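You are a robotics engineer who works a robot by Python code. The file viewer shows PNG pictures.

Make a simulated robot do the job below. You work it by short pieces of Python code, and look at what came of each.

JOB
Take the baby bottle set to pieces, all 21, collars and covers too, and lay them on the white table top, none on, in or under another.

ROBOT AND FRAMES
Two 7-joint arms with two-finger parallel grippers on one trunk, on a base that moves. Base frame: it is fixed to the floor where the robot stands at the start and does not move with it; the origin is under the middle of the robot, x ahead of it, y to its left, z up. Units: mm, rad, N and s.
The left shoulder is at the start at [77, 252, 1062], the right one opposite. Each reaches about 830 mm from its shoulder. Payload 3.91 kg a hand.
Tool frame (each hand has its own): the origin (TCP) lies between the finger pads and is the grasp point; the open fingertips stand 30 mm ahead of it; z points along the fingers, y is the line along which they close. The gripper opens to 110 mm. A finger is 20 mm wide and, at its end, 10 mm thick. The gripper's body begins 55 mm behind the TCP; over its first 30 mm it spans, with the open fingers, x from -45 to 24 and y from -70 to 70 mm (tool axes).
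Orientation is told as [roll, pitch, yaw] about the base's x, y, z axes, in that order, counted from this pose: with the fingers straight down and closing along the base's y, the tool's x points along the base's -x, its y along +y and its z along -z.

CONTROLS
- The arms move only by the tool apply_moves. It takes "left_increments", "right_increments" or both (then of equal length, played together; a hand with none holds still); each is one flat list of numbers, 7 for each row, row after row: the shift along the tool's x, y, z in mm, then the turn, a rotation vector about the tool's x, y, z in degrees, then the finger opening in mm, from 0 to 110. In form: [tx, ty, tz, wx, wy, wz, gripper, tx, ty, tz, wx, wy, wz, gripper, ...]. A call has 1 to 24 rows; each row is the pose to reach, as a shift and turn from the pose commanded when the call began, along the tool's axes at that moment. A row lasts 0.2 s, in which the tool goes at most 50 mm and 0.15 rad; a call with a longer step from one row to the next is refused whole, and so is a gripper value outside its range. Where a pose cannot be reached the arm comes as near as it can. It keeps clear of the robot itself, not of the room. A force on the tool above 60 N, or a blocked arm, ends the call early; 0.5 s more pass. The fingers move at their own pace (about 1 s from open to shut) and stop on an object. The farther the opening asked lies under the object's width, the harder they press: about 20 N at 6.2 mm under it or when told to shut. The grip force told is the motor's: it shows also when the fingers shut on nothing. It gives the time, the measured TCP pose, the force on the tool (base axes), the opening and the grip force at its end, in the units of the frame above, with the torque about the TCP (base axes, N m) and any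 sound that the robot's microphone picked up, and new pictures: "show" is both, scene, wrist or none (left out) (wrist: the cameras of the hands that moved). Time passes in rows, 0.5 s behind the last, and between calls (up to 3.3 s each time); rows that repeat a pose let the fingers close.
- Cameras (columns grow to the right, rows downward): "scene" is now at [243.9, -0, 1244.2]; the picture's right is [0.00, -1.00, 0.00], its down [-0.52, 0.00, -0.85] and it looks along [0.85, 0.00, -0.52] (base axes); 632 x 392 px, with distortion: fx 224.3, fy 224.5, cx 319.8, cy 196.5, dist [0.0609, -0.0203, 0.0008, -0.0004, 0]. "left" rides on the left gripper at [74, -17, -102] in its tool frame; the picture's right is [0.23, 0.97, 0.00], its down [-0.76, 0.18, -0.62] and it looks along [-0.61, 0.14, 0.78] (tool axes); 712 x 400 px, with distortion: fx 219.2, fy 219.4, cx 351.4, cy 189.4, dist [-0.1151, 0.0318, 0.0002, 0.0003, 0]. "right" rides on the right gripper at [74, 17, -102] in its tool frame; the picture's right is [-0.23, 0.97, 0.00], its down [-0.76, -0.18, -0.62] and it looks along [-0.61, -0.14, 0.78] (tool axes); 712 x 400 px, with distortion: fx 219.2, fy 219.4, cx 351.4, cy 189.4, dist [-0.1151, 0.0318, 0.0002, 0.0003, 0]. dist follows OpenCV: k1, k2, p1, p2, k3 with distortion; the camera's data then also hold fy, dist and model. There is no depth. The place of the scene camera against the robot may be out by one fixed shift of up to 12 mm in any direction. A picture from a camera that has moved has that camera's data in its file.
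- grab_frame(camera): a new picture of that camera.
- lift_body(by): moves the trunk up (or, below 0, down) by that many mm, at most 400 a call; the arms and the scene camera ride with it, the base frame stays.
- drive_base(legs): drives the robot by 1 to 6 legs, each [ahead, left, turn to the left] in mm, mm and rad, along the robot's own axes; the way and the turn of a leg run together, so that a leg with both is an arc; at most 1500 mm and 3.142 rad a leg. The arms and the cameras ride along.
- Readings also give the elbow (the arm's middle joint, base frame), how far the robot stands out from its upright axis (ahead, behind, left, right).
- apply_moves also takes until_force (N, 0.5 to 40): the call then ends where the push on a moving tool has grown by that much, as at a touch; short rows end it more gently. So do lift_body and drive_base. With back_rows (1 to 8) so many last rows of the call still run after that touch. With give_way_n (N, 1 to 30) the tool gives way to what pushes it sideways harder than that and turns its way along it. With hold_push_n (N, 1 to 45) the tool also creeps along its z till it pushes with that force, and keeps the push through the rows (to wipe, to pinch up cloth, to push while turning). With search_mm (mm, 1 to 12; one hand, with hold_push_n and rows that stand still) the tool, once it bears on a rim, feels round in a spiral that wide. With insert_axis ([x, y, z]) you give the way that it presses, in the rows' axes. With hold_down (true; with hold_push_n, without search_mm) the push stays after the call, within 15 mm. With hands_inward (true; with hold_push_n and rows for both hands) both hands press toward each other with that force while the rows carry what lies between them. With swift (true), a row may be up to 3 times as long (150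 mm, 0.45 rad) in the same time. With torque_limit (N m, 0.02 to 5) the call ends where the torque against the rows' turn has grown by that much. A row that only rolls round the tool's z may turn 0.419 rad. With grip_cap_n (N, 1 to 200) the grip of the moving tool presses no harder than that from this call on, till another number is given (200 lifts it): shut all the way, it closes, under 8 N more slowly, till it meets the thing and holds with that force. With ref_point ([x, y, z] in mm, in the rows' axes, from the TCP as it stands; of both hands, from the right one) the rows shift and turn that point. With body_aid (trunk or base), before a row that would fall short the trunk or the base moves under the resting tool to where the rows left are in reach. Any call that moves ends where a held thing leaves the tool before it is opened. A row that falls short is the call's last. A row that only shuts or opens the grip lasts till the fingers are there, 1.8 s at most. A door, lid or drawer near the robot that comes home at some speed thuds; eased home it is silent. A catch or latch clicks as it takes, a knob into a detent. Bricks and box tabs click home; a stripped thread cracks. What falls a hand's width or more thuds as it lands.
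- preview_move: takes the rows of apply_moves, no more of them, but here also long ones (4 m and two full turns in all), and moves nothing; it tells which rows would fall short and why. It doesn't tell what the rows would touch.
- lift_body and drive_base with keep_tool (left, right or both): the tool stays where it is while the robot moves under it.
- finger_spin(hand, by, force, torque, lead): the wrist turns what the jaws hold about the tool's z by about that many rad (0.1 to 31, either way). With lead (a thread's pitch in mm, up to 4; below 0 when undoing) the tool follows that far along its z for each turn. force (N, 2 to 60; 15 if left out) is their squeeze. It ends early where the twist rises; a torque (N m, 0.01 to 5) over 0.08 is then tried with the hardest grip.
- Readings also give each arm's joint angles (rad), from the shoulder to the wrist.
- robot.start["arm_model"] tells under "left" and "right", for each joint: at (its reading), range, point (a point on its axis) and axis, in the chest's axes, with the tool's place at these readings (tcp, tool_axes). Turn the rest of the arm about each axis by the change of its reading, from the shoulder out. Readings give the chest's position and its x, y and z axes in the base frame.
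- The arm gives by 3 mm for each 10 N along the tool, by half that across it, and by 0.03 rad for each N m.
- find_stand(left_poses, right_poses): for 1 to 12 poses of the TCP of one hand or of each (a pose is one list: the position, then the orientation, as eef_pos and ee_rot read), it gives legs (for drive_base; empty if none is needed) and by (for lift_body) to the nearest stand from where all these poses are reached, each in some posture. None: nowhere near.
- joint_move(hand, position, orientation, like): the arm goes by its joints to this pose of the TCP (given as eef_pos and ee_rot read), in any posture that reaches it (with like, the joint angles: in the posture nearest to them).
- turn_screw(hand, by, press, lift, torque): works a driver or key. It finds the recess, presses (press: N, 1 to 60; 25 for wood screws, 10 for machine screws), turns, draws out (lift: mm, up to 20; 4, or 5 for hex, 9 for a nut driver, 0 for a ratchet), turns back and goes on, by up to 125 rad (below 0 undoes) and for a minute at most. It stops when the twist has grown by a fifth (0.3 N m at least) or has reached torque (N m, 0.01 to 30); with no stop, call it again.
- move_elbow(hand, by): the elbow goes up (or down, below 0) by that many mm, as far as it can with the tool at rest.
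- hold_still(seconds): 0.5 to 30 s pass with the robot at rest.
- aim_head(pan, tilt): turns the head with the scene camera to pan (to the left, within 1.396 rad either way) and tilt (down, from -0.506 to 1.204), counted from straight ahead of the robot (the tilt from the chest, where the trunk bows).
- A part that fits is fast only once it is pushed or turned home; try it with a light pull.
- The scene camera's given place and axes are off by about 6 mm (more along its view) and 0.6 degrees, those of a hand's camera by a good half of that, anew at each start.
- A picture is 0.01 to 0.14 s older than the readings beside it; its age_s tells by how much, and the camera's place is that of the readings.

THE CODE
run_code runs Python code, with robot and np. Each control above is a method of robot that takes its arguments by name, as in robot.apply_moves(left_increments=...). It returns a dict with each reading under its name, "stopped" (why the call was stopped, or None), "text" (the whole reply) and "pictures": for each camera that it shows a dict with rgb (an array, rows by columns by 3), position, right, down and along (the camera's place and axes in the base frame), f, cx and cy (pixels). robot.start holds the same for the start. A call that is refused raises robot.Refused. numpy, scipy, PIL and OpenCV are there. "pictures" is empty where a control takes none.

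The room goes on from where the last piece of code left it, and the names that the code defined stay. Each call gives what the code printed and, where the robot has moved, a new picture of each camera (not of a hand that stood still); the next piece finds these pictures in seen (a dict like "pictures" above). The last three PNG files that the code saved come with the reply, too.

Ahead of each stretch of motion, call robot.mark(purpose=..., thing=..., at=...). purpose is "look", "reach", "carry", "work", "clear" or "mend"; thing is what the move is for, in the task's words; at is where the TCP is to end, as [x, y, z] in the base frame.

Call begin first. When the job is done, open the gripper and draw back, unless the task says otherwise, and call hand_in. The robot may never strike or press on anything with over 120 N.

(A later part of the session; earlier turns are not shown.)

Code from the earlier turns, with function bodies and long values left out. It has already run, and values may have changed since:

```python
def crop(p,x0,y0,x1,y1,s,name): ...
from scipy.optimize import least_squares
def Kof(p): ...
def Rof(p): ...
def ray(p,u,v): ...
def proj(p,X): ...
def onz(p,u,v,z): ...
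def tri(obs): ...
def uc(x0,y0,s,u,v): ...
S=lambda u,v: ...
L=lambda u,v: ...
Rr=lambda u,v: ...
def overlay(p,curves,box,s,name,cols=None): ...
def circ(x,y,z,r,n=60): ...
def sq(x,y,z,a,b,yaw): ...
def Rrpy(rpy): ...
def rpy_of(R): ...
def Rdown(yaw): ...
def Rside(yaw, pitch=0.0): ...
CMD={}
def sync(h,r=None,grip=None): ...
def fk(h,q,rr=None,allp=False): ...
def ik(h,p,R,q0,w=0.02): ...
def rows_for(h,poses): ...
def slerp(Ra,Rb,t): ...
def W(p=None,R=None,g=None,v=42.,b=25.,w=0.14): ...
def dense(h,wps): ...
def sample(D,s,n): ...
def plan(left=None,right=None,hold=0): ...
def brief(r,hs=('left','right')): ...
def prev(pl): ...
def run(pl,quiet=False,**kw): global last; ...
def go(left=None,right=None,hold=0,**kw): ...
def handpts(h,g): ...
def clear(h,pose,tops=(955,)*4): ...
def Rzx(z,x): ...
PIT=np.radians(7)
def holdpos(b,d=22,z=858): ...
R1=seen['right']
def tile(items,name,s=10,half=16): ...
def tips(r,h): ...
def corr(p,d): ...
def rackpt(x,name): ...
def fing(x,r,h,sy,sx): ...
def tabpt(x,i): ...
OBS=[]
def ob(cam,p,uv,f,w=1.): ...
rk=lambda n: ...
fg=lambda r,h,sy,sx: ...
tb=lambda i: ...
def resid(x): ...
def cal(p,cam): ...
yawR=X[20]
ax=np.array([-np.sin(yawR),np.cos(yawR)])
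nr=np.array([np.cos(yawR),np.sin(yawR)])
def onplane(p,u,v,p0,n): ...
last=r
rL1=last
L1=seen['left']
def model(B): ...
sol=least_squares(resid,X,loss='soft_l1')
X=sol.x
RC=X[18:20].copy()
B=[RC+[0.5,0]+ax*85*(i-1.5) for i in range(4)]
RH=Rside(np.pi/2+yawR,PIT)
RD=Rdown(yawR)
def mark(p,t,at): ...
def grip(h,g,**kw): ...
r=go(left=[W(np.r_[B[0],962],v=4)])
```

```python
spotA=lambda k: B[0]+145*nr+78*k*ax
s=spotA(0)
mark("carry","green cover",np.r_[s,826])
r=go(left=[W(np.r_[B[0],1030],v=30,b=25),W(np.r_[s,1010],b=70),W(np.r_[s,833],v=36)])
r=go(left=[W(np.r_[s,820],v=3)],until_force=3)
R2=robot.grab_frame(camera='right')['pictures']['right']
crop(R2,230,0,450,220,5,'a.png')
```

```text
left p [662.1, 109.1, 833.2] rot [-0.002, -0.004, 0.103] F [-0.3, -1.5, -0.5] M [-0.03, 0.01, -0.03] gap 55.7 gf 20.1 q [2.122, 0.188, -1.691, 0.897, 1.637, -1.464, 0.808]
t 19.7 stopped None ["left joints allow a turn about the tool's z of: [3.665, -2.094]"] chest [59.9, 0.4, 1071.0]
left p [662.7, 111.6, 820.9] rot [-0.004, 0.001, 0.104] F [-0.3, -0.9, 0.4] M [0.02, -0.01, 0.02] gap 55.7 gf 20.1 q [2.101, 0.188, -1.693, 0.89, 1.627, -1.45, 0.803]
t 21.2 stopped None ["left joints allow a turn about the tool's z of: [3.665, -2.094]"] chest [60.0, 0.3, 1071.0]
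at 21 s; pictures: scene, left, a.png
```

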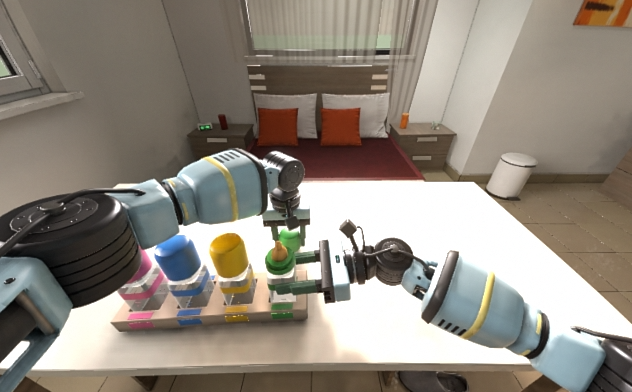

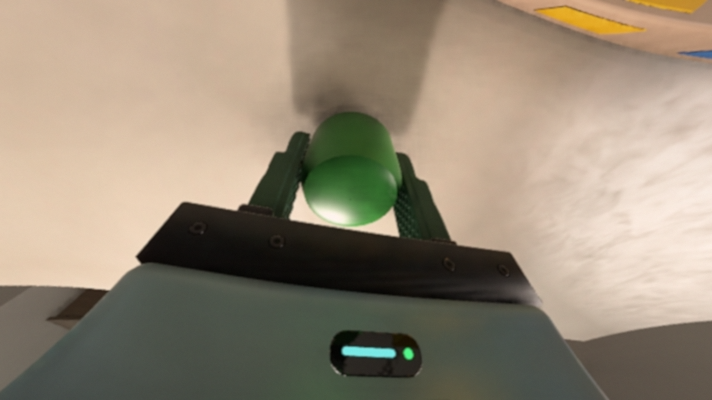

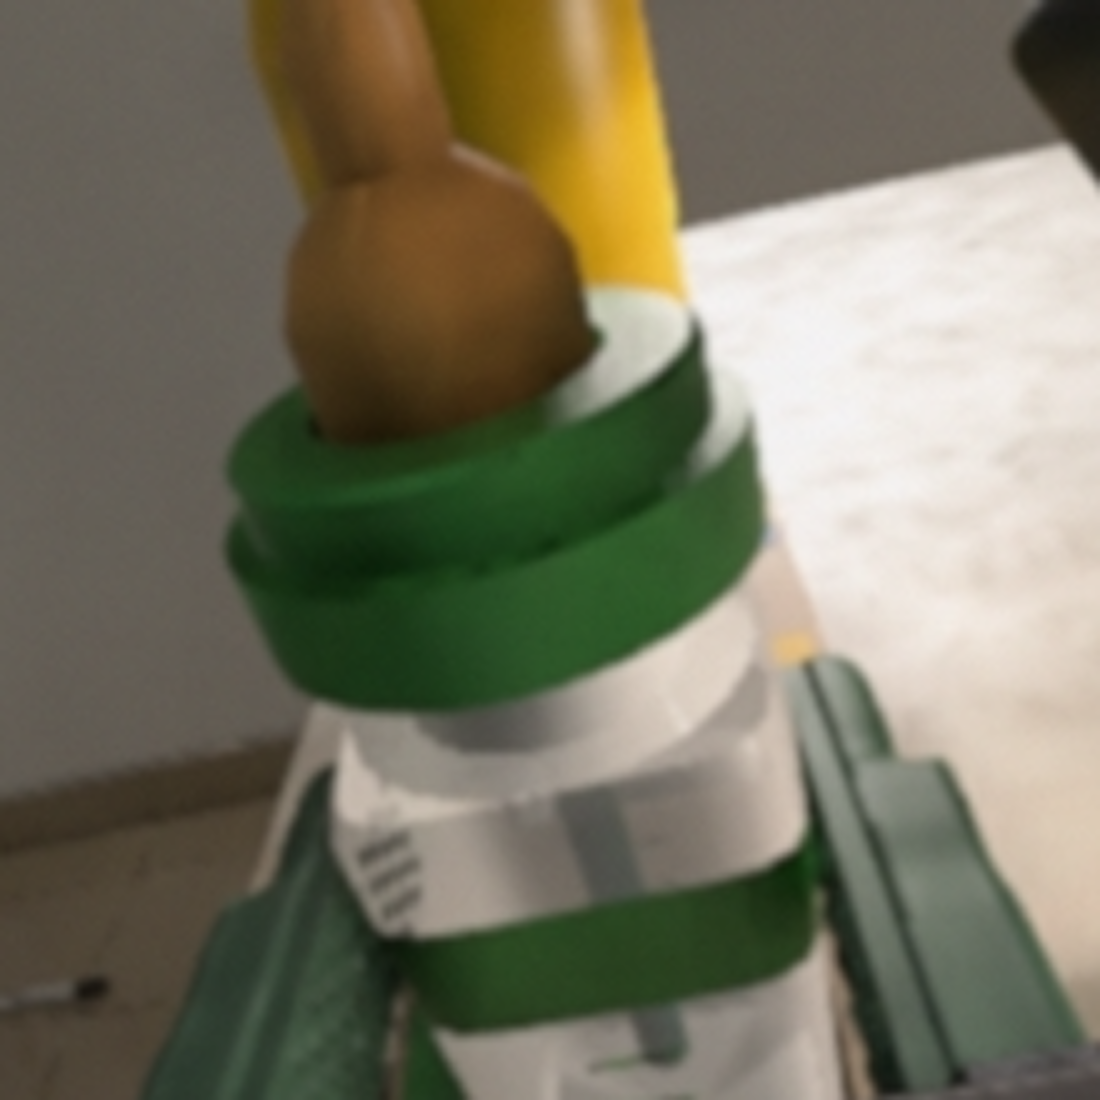

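```python
r=go(left=[W(np.r_[s,808],v=3)],until_force=3)
R2c=cal(R2,'right')
def side(p,b,uv,off,org=(230,0,5)):
    return onplane(p,*uc(*org,*uv),np.r_[b-off*ax,0],np.r_[ax,0])-np.r_[b,0]
for nm,uv,off in [('collar bottom',(540,690),27.5),('step',(500,585),27.5),('collar top',(460,490),23),('teat L',(285,310),0),('teat R',(578,250),0),('nip base L',(325,190),0),('nip base R',(452,145),0),('nip L',(280,20),0),('nip R',(420,0),0),('top L',(226,470),0),('top R',(695,320),0),('lowL',(226,545),0),('lowR',(750,415),0)]:
    print(nm,side(R2c,B[0],uv,off))
```

```text
left p [662.6, 111.6, 812.3] rot [-0.004, -0.001, 0.104] F [0.1, -0.2, -0.6] M [-0.05, 0.02, 0.0] gap 55.7 gf 19.5 q [2.086, 0.187, -1.691, 0.883, 1.616, -1.438, 0.799]
t 22.6 stopped stopped in row 5 (left hand): the force on the tool changed by as much as was asked; the commanded pose now lies on the row's line, as far along as the tool got ["left joints allow a turn about the tool's z of: [3.665, -2.094]", "stopped in row 5 (left hand): the force on the tool changed by as much as was asked; the commanded pose now lies on the row's line, as far along as the tool got"] chest [59.9, 0.3, 1071.0]
collar bottom [  4.19 -27.22 897.26]
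step [  3.67 -27.27 908.18]
collar top [  1.66 -22.95 915.27]
teat L [-15.61  -1.59 927.94]
teat R [ 12.58   1.29 926.01]
nip base L [ -8.11  -0.83 936.5 ]
nip base R [  3.94   0.4  937.01]
nip L [ -6.99  -0.71 949.29]
nip R [  4.61   0.47 947.67]
top L [-27.81  -2.84 915.04]
top R [ 22.03   2.25 917.36]
lowL [-31.48  -3.21 907.38]
lowR [ 25.87   2.64 907.03]
at 23 s; pictures: scene, left
```

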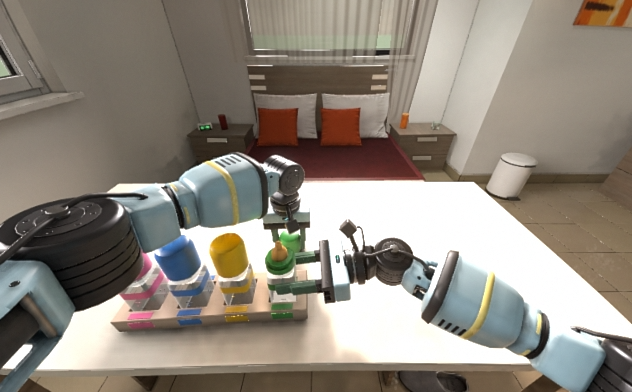

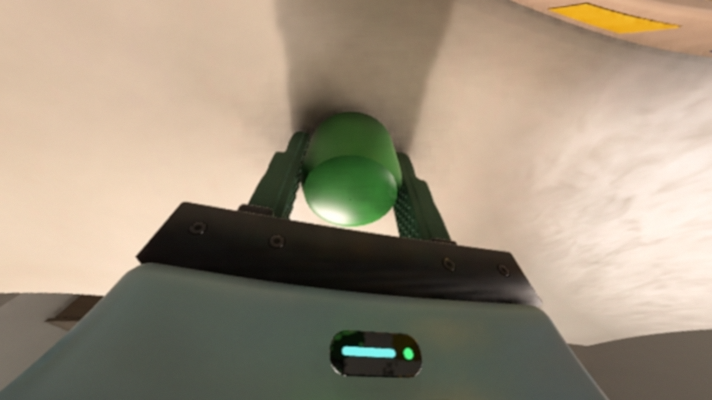

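```python
Rr_=Rrpy(last['right_ee_rot']); print(Rr_, np.array(last['right_eef_pos'])+Rr_@[0,0,21.5])
mark("clear","green cover",np.r_[s,880])
r=grip('left',70,quiet=True)
cb=np.array([516.3,97.8]); RQ=Rdown(yawR-np.pi/2)
mark("reach","green collar",np.r_[cb,995])
r=go(left=[W(np.r_[s,885],RD,v=36,b=15),W(np.r_[s+[-15,0],1010],slerp(RD,RQ,.3),b=60),W(np.r_[cb,1000],RQ,68)])
```

```text
[[-0.01  1.   -0.1 ]
 [ 0.12  0.1   0.99]
 [ 0.99 -0.   -0.12]] [516.47  97.74 863.91]
left p [516.9, 98.2, 1000.7] rot [0.002, 0.003, -1.472] F [-0.1, -0.1, -0.2] M [0.01, -0.05, 0.02] gap 68.4 gf 0.1 q [2.344, 0.449, -1.468, 1.63, 1.773, -1.752, -0.264]
t 26.8 stopped None ["left joints allow a turn about the tool's z of: [2.618, -3.316]"] chest [60.5, 0.1, 1071.7]
at 27 s; pictures: scene, left
```

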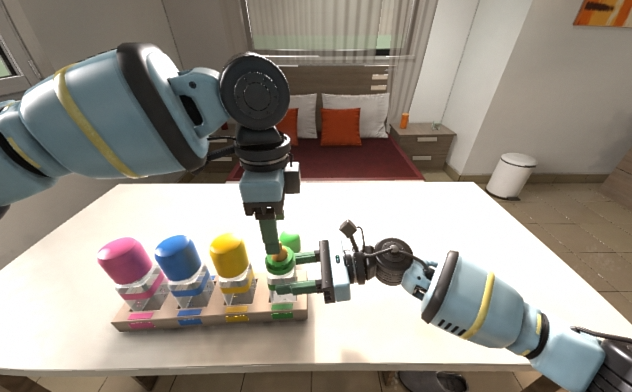

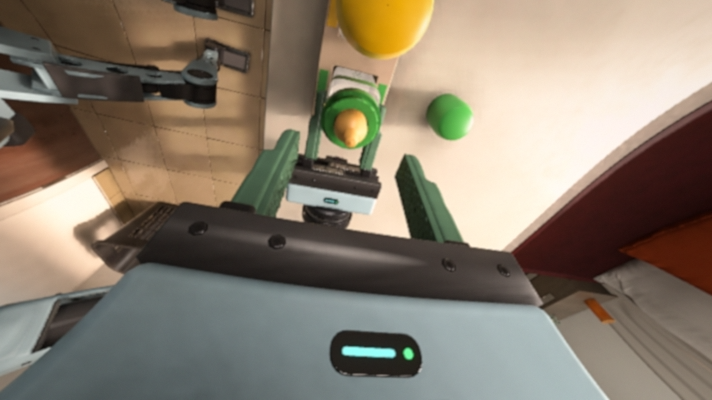

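```python
L2=seen['left']; rL2=last
def collar(b,dz=0): return [circ(*b,898+dz,27.5),circ(*b,909+dz,27.5),circ(*b,916+dz,24),circ(*b,916+dz,14.5),circ(*b,948+dz,5.5)]
overlay(cal(L2,'left'),collar(cb)+tips(last,'left'),(280,60,430,190),8,'a.png')
overlay(R2c,collar(cb),(230,0,450,220),4,'b.png')
```

```text
at 27 s; pictures: a.png, b.png
```

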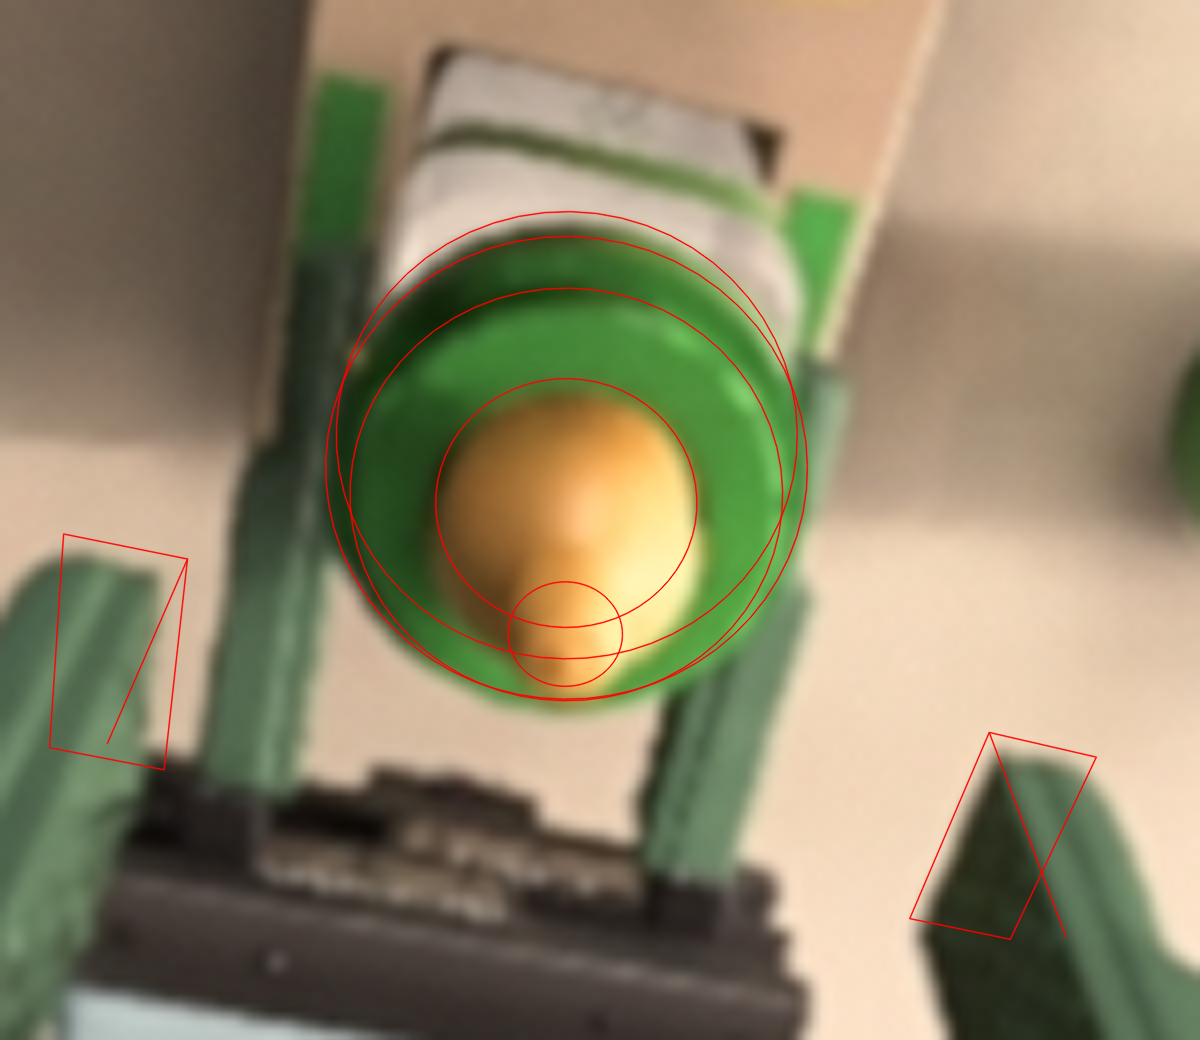

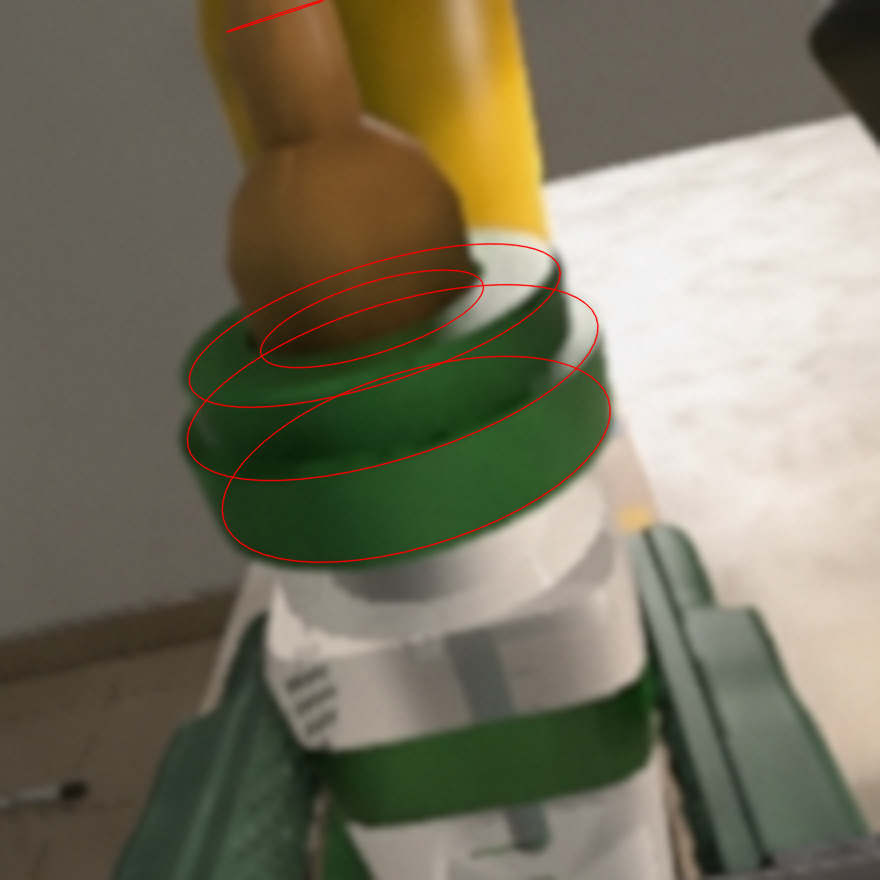

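```python
cb=np.array([515.9,97.0])
mark("reach","green collar",np.r_[cb,928])
r=go(left=[W(np.r_[cb,928],RQ,66,v=22)])
r=grip('left',0); brief(r,['right'])
```

```text
left p [516.8, 99.3, 927.9] rot [0.0, 0.004, -1.472] F [0.4, 0.6, 0.5] M [-0.01, 0.01, -0.02] gap 66.2 gf 0.1 q [2.255, 0.473, -1.55, 1.696, 1.684, -1.635, -0.244]
t 28.2 stopped None ["left joints allow a turn about the tool's z of: [2.618, -3.316]"] chest [60.6, 0.2, 1070.1]
left p [516.7, 99.5, 929.4] rot [0.002, 0.004, -1.472] F [1.6, 0.2, 0.6] M [0.02, 0.0, 0.02] gap 54.0 gf 19.9 q [2.255, 0.473, -1.548, 1.695, 1.682, -1.637, -0.244]
t 29.2 stopped None ["left joints allow a turn about the tool's z of: [2.618, -3.316]"] chest [60.6, 0.2, 1070.1]
right p [518.5, 76.6, 866.4] rot [-0.012, 1.451, -1.483] F [-1.5, 0.0, -0.7] M [0.02, 0.01, 0.04] gap 51.2 gf 20.2 q [1.564, 0.4, -1.246, 1.494, -0.756, 0.688, -1.374]
t 29.2 stopped None ["left joints allow a turn about the tool's z of: [2.618, -3.316]"] chest [60.6, 0.2, 1070.1]
at 29 s; pictures: scene, left
```

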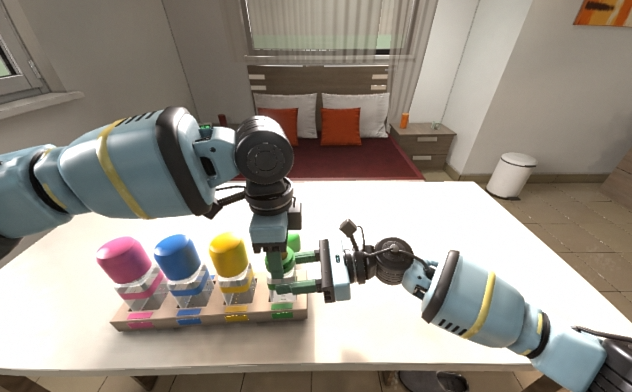

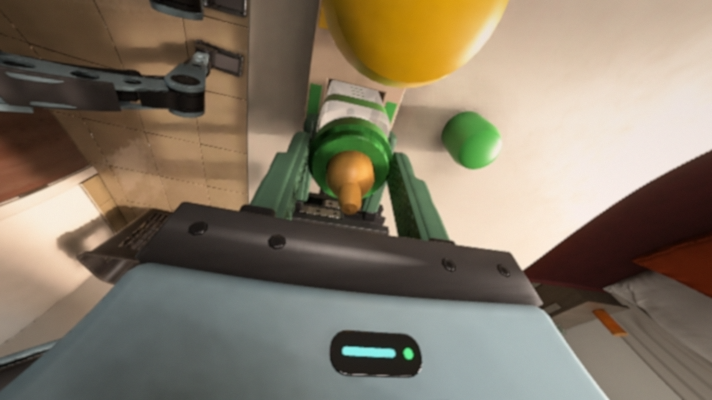

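```python
L3=seen['left']
overlay(cal(L3,'left'),collar(np.array([516.2,97.2]))+tips(last,'left'),(280,90,430,230),7,'a.png')
R3=robot.grab_frame(camera='right')['pictures']['right']
overlay(cal(R3,'right'),collar(np.array([516.2,97.2]))+tips(last,'left'),(210,0,450,220),4,'b.png')
```

```text
at 29 s; pictures: a.png, b.png
```

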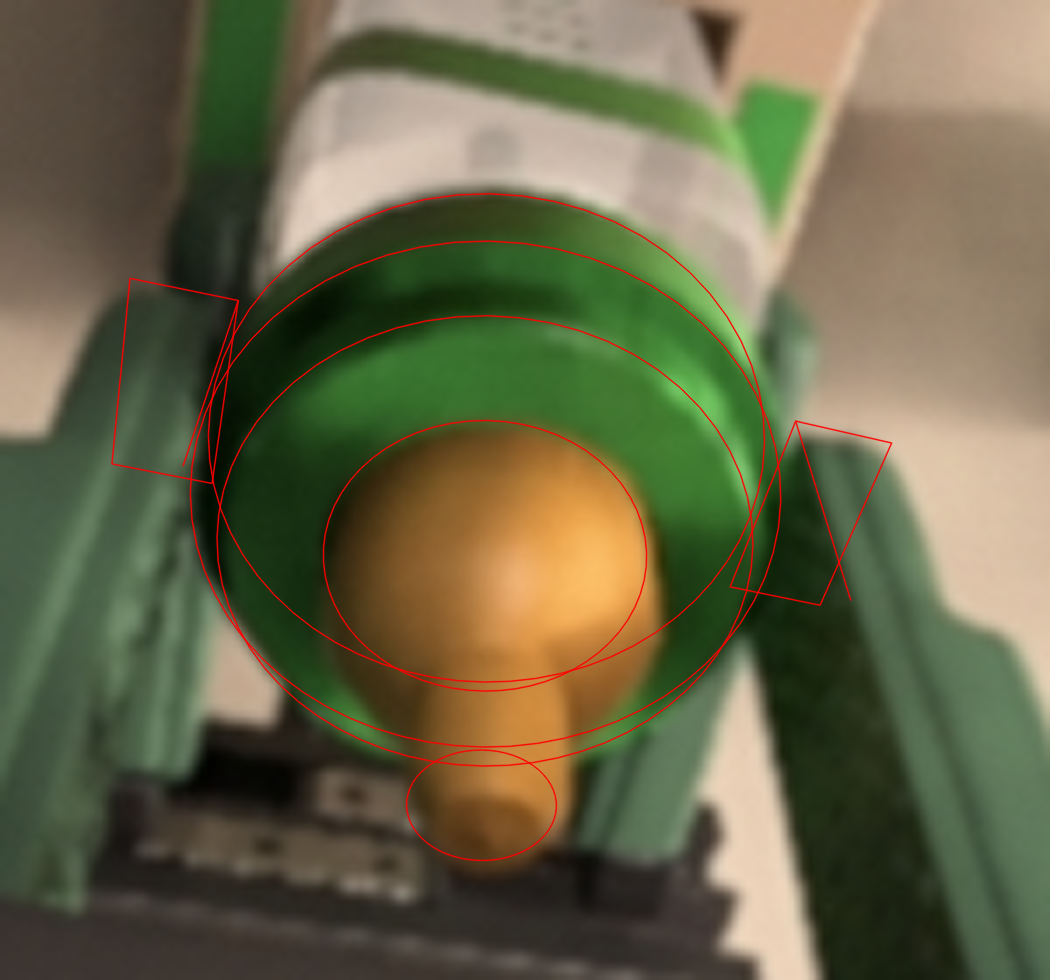

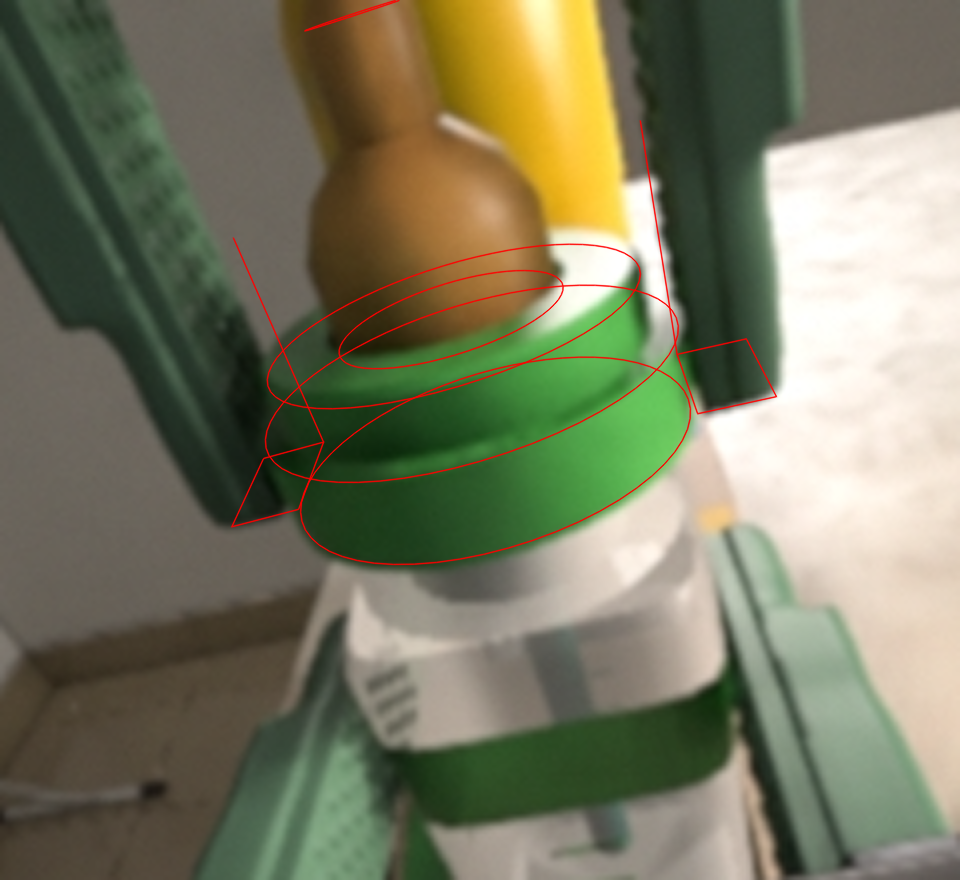

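```python
mark("work","green collar",np.r_[cb,935])
r=robot.finger_spin(hand='left',by=-12.0,force=20,torque=1.0,lead=-3.0); last=r
brief(r); sync('left')
R4=robot.grab_frame(camera='right')['pictures']['right']; crop(R4,210,0,450,220,4,'a.png')
```

```text
left p [516.2, 97.2, 943.1] rot [0.0, -0.006, 1.098] F [-0.4, 0.9, -0.3] M [0.0, 0.04, -0.02] gap 54.0 gf 20.1 q [1.995, 0.407, -1.152, 1.688, 1.468, -1.948, 2.33]
right p [519.5, 76.9, 867.5] rot [-0.016, 1.45, -1.486] F [0.5, -0.2, 0.1] M [0.01, 0.02, -0.03] gap 51.2 gf 20.4 q [1.573, 0.403, -1.246, 1.501, -0.757, 0.684, -1.363]
t 73.1 stopped it has come off its thread and is still held ['fingers rolled: -12.008', 'strokes: 5', 'stopped: it has come off its thread and is still held'] chest [60.1, 0.8, 1068.6]
at 73 s; pictures: scene, left, a.png
```

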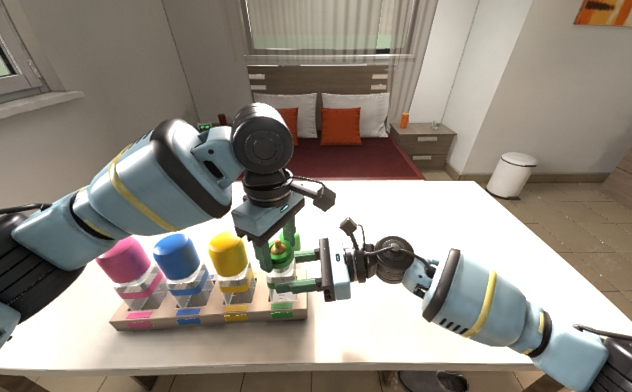

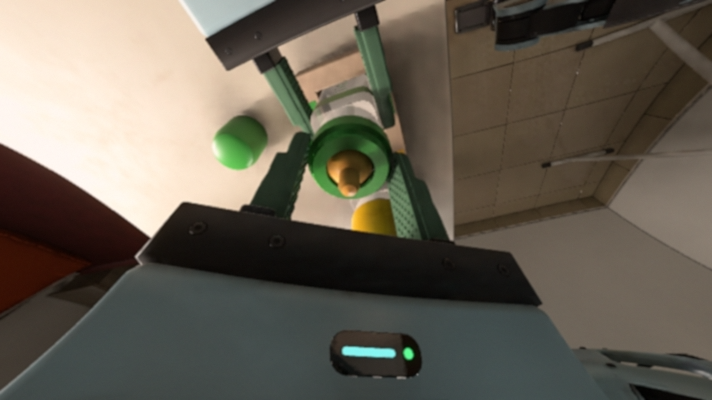

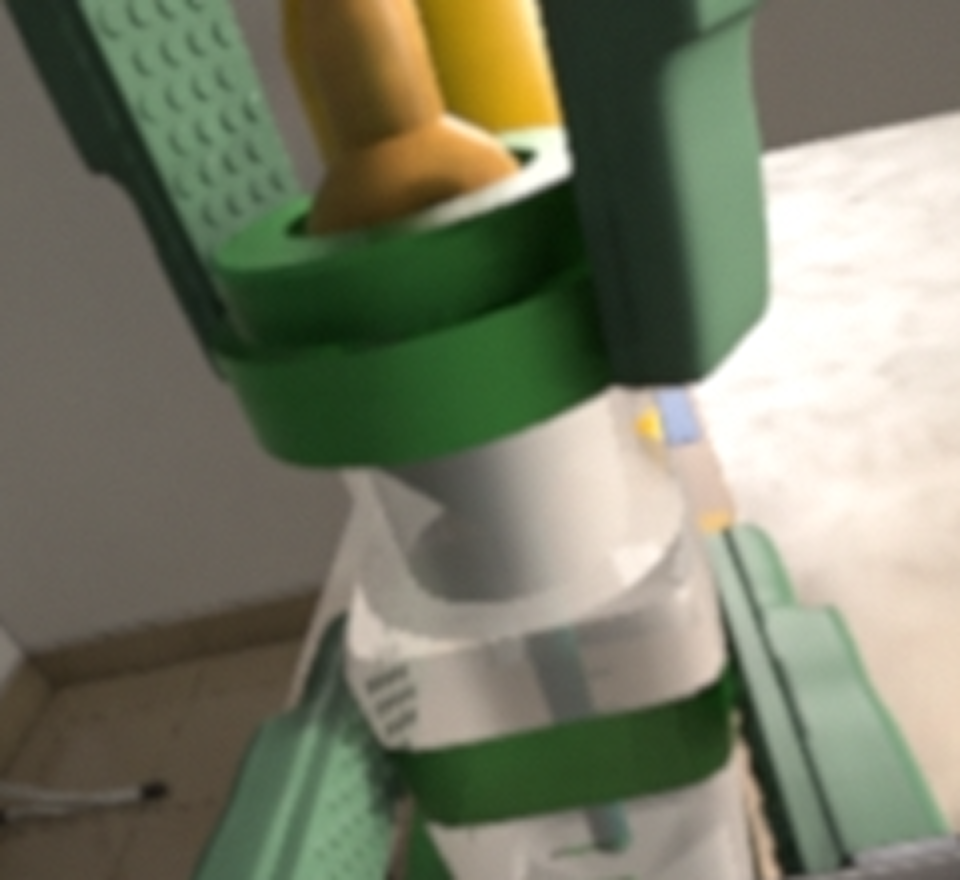

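```python
def setdown(h,p,zmin,v=4,f=3,quiet=False):
    r=go(**{h:[W(np.r_[p[:2],zmin],v=v)]},until_force=f,quiet=True); return r
s=spotA(1); p0=CMD['left']['p'].copy(); RW=Rdown(1.1)
mark("carry","green collar",np.r_[s,813])
r=go(left=[W(np.r_[p0[:2],1003],RW,v=16,b=8),W(np.r_[p0[:2]+[25,8],1022],v=30,b=25),W(np.r_[s,1000],b=70),W(np.r_[s,819],v=36)])
r=setdown('left',s,806)
R5=robot.grab_frame(camera='right')['pictures']['right']; crop(R5,210,0,450,220,5,'a.png')
```

```text
left p [654.8, 190.3, 819.7] rot [-0.005, -0.002, 1.097] F [-0.2, -0.7, -0.9] M [-0.01, -0.03, 0.0] gap 54.0 gf 20.0 q [2.056, 0.407, -1.564, 1.07, 1.513, -1.508, 1.763]
t 76.3 stopped None ["left joints allow a turn about the tool's z of: [4.712, -1.222]"] chest [60.8, 0.5, 1066.1]
left p [656.8, 190.2, 810.8] rot [-0.005, -0.002, 1.097] F [0.7, -1.0, -0.2] M [-0.01, -0.01, 0.0] gap 54.0 gf 19.7 q [2.04, 0.403, -1.562, 1.059, 1.504, -1.496, 1.756]
t 77.8 stopped stopped in row 5 (left hand): the force on the tool changed by as much as was asked; the commanded pose now lies on the row's line, as far along as the tool got ["left joints allow a turn about the tool's z of: [4.712, -1.222]", "stopped in row 5 (left hand): the force on the tool changed by as much as was asked; the commanded pose now lies on the row's line, as far along as the tool got"] chest [60.7, 0.5, 1066.1]
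at 78 s; pictures: scene, left, a.png
```

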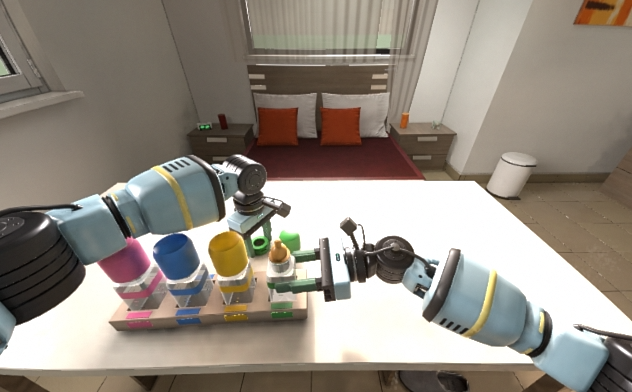

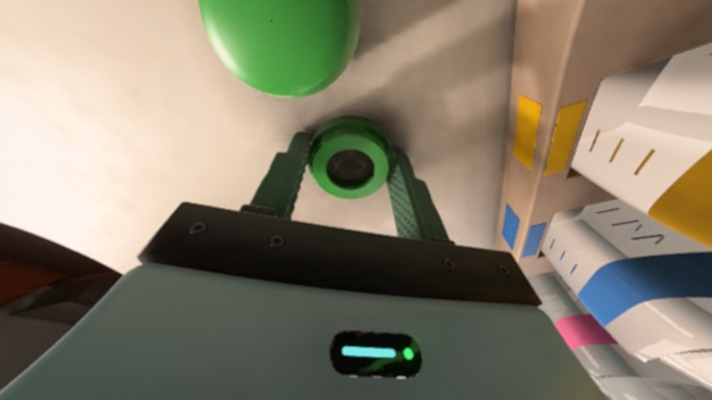

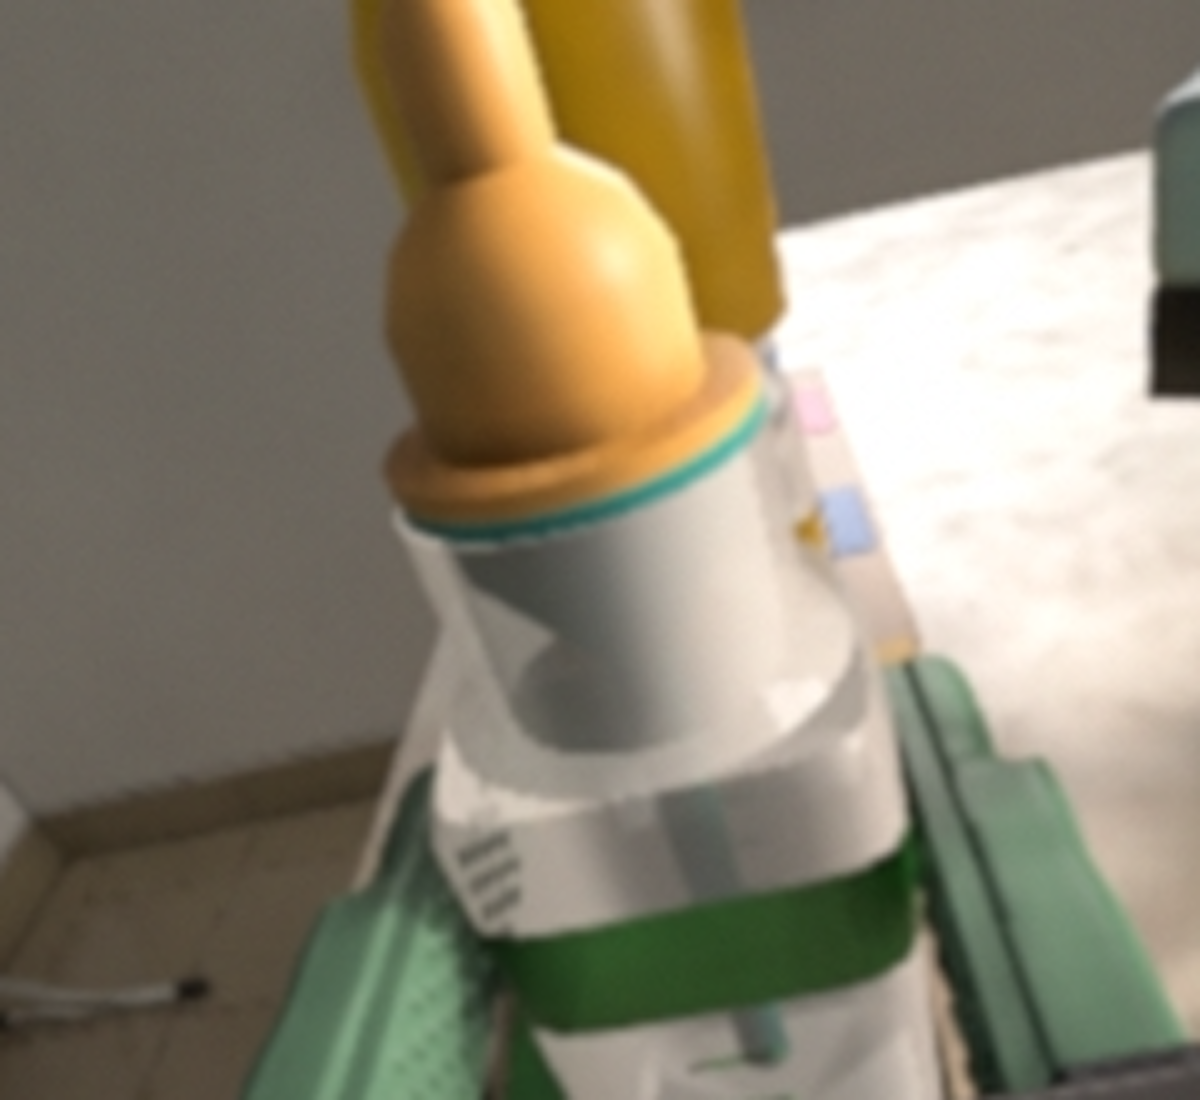

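```python
R5c=cal(R5,'right'); cb=np.array([516.6,97.3])
for nm,uv,off in [('flange top',(560,482),19.5),('flange bot',(575,508),19.5),('disc bot',(580,526),19.5),('fl L',(386,465),0),('fl R',(762,370),0),('neck L',(393,515),0),('neck R',(790,415),0),('bulb L',(388,320),0),('bulb R',(690,280),0),('base L',(420,430),0),('base R',(703,365),0)]:
    print(nm,side(R5c,cb,uv,off,(210,0,5)))
mark("clear","green collar",np.r_[s,880])
r=grip('left',66,quiet=True)
mark("reach","green teat",np.r_[cb,947])
r=go(left=[W(np.r_[s,880],RW,v=36,b=15),W(np.r_[s+[-15,-10],1015],g=56,b=60),W(np.r_[cb,1015],g=46,b=25),W(np.r_[cb,947],v=24)])
```

```text
flange top [  2.38 -19.36 915.89]
flange bot [  2.93 -19.3  913.31]
disc bot [  2.85 -19.31 911.6 ]
fl L [-20.02  -2.04 915.06]
fl R [ 19.4    1.98 914.68]
neck L [-21.5   -2.2  909.82]
neck R [ 21.29   2.17 909.67]
bulb L [-14.15  -1.45 928.18]
bulb R [ 14.47   1.48 924.39]
base L [-15.24  -1.56 917.5 ]
base R [ 13.87   1.42 916.52]
left p [513.6, 100.5, 946.3] rot [0.008, -0.001, 1.105] F [-0.1, 0.8, -0.5] M [-0.02, 0.01, 0.01] gap 46.3 gf 0.1 q [2.281, 0.471, -1.504, 1.688, 1.716, -1.691, 2.334]
t 81.3 stopped None ["left joints allow a turn about the tool's z of: [5.236, -0.698]"] chest [61.9, -0.2, 1064.3]
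at 81 s; pictures: scene, left
```

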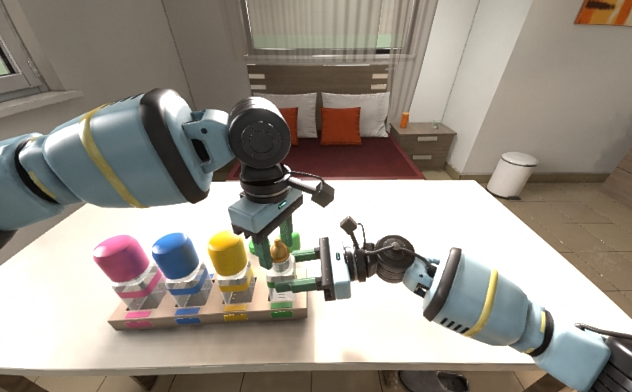

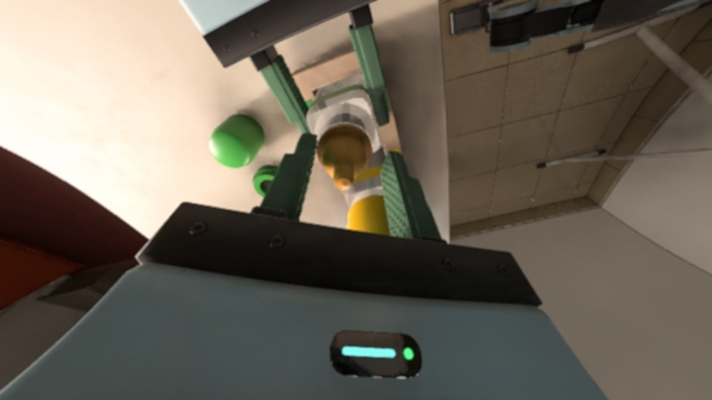

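```python
CMD['left']['p']+=np.r_[s-[656.8,190.2],0]; CMD['left']['R']=Rrpy([0.005,0.002,1.103])
def setdown(h,zmin,v=4,f=3):
    global last
    c=CMD[h]; p=c['p'].copy(); R=c['R']; g=c['g']; off=np.array(last[h+'_eef_pos'])[2]-p[2]
    pl=plan(**{h:[W(np.r_[p[:2],zmin],v=v)]})
    r=robot.apply_moves(**{h+'_increments':rows_for(h,pl[h])},until_force=f); last=r
    z=r[h+'_eef_pos'][2] if r['stopped'] else zmin
    CMD[h]={'p':np.r_[p[:2],z],'R':R,'g':g}
    print('setdown',h,r[h+'_eef_pos'],r[h+'_force'],r[h+'_finger_gap'],'touch' if r['stopped'] else 'NO TOUCH',[l for l in r['text'].split('\n') if 'heard' in l or ('stopped' in l and 'as was asked' not in l)]); return r
def grip_at(tg,**kw):
    # tg: hand -> (position, R, opening); the last millimetre of centring runs together with the closing
    pl={}
    for h,(p,R,g) in tg.items():
        e=np.array(p)-np.array(last[h+'_eef_pos']); assert np.linalg.norm(e)<8,e
        pn=CMD[h]['p']+e; pl[h]=[(pn,R,CMD[h]['g']),(pn,R,g)]
    return run(pl,**kw)
r=grip_at({'left':(np.r_[cb,946.5],RW,0)})
print(CMD['left']['p'])
```

```text
left p [517.1, 96.3, 947.0] rot [0.003, -0.004, 1.105] F [-0.3, -0.2, -0.1] M [0.0, 0.01, 0.02] gap 26.6 gf 19.7 q [2.281, 0.457, -1.504, 1.674, 1.705, -1.688, 2.332]
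t 82.0 stopped None ["left joints allow a turn about the tool's z of: [5.236, -0.698]"] chest [61.9, -0.1, 1064.3]
[517.17  94.04 947.2 ]
at 82 s; pictures: scene, left
```

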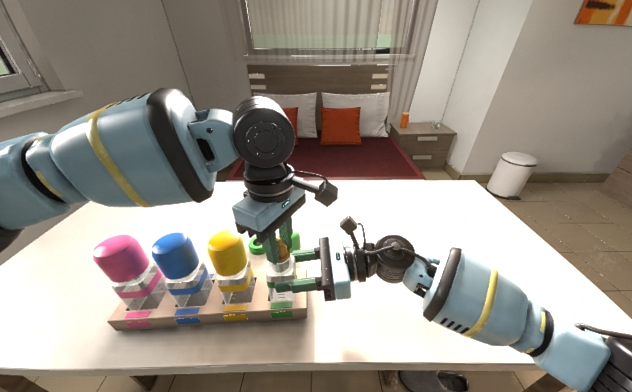

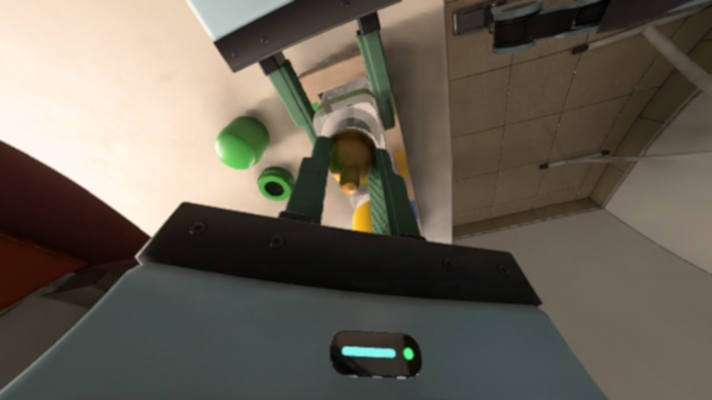

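```python
s=spotA(2)
mark("carry","green bottle's teat",np.r_[s,815])
r=go(left=[W(CMD['left']['p']+[0,0,38],v=12)])
R6=robot.grab_frame(camera='right')['pictures']['right']; crop(R6,210,0,450,220,5,'a.png')
```

```text
left p [517.6, 93.7, 984.9] rot [0.003, -0.004, 1.103] F [-0.2, 0.2, -0.4] M [0.04, -0.01, 0.01] gap 26.5 gf 20.3 q [2.332, 0.436, -1.463, 1.628, 1.754, -1.751, 2.321]
t 83.5 stopped None ["left joints allow a turn about the tool's z of: [5.236, -0.698]"] chest [61.9, -0.2, 1064.3]
at 83 s; pictures: scene, left, a.png
```

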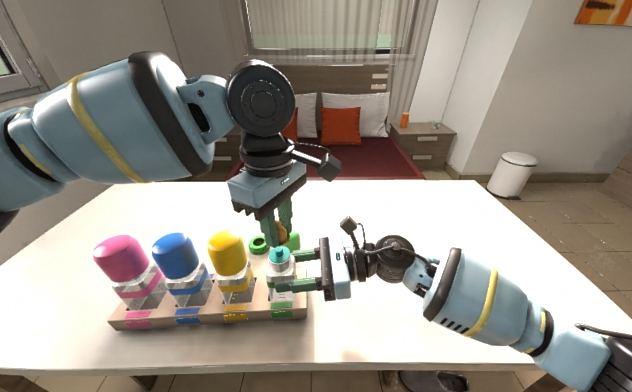

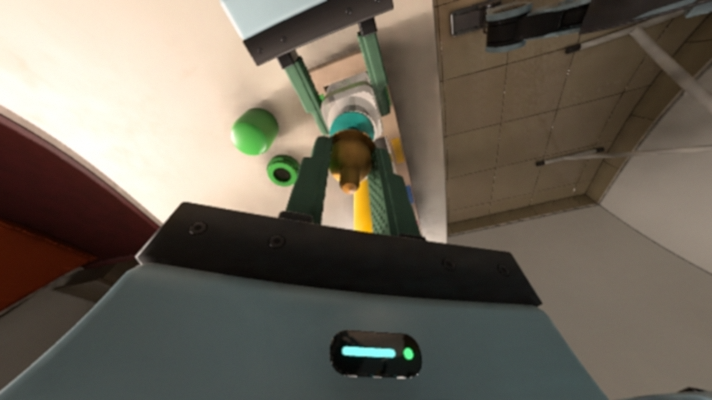

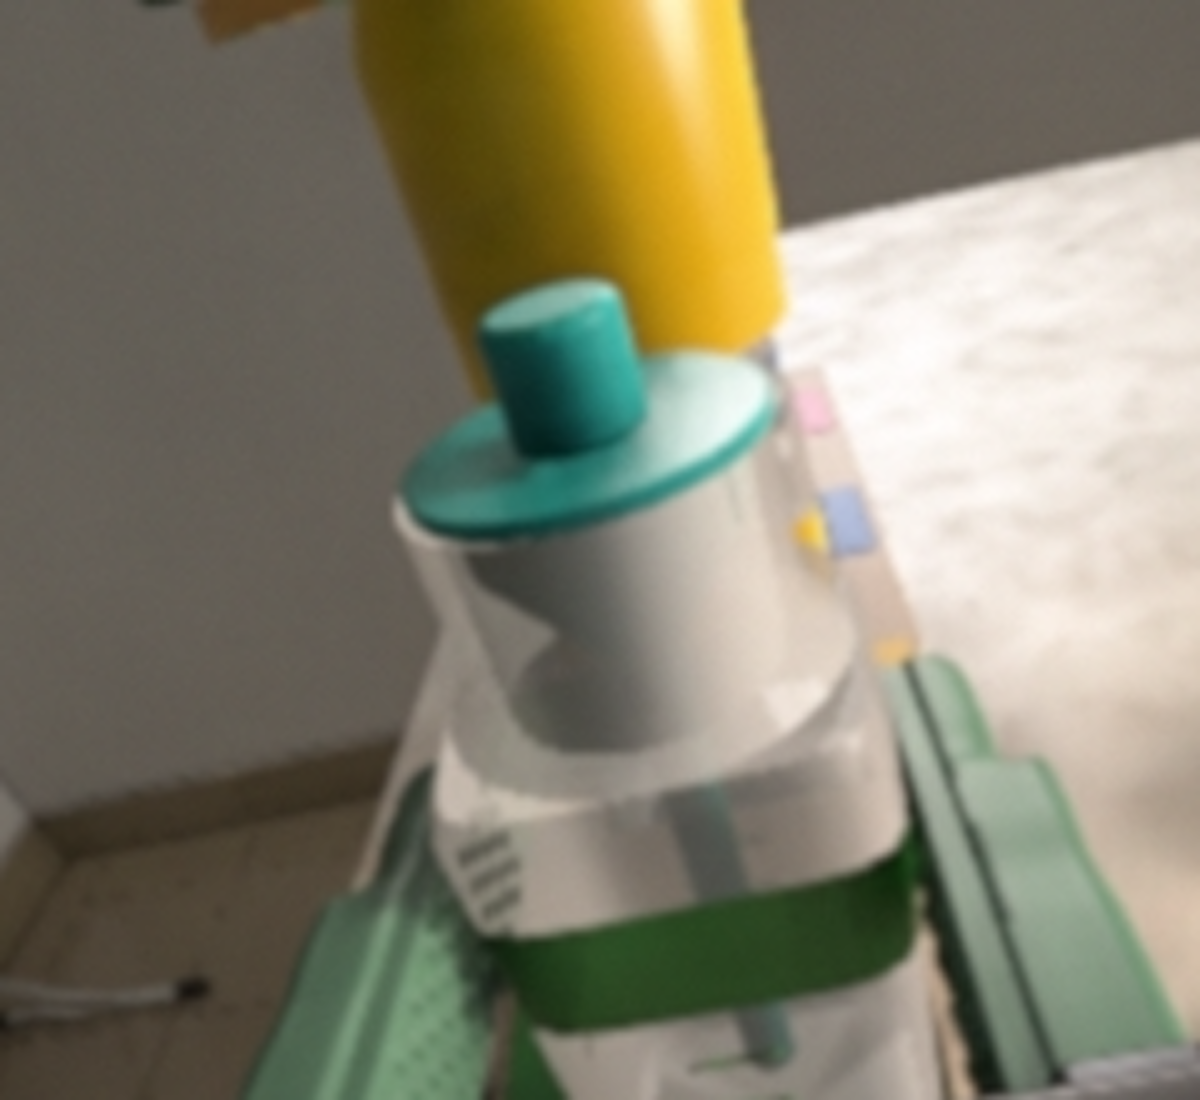

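```python
r=go(left=[W(np.r_[cb+[45,25],1015],b=40),W(np.r_[s,985],b=70),W(np.r_[s,821],v=36)])
r=setdown('left',808)
R6c=cal(R6,'right')
for nm,uv,off in [('knob top',(555,303),0),('knob top L',(480,330),0),('knob top R',(622,292),0),('knob base',(585,453),7),('disc L',(400,490),0),('disc R',(778,395),0),('tube end',(772,1060),0),('tubeL',(680,850),0),('tubeR',(735,840),0)]:
    print(nm,side(R6c,cb,uv,off,(210,0,5)))
```

```text
left p [650.7, 266.3, 823.4] rot [0.003, -0.004, 1.103] F [-0.7, 0.7, -0.1] M [0.05, -0.07, -0.01] gap 26.5 gf 20.1 q [2.063, 0.564, -1.567, 1.126, 1.524, -1.51, 1.667]
t 86.1 stopped None ["left joints allow a turn about the tool's z of: [4.538, -1.222]"] chest [61.9, 0.2, 1065.6]
setdown left [648.4, 268.8, 813.0] [-0.2, 1.2, 0.3] 26.5 touch []
knob top [  1.75   0.18 925.53]
knob top L [ -5.93  -0.61 925.03]
knob top R [  8.12   0.83 924.91]
knob base [  2.07  -6.83 913.4 ]
disc L [-19.59  -2.   912.2 ]
disc R [ 20.57   2.1  911.93]
tube end [  0.31   0.03 807.99]
tubeL [ -3.32  -0.34 856.28]
tubeR [  4.26   0.43 856.09]
at 88 s; pictures: scene, left
```

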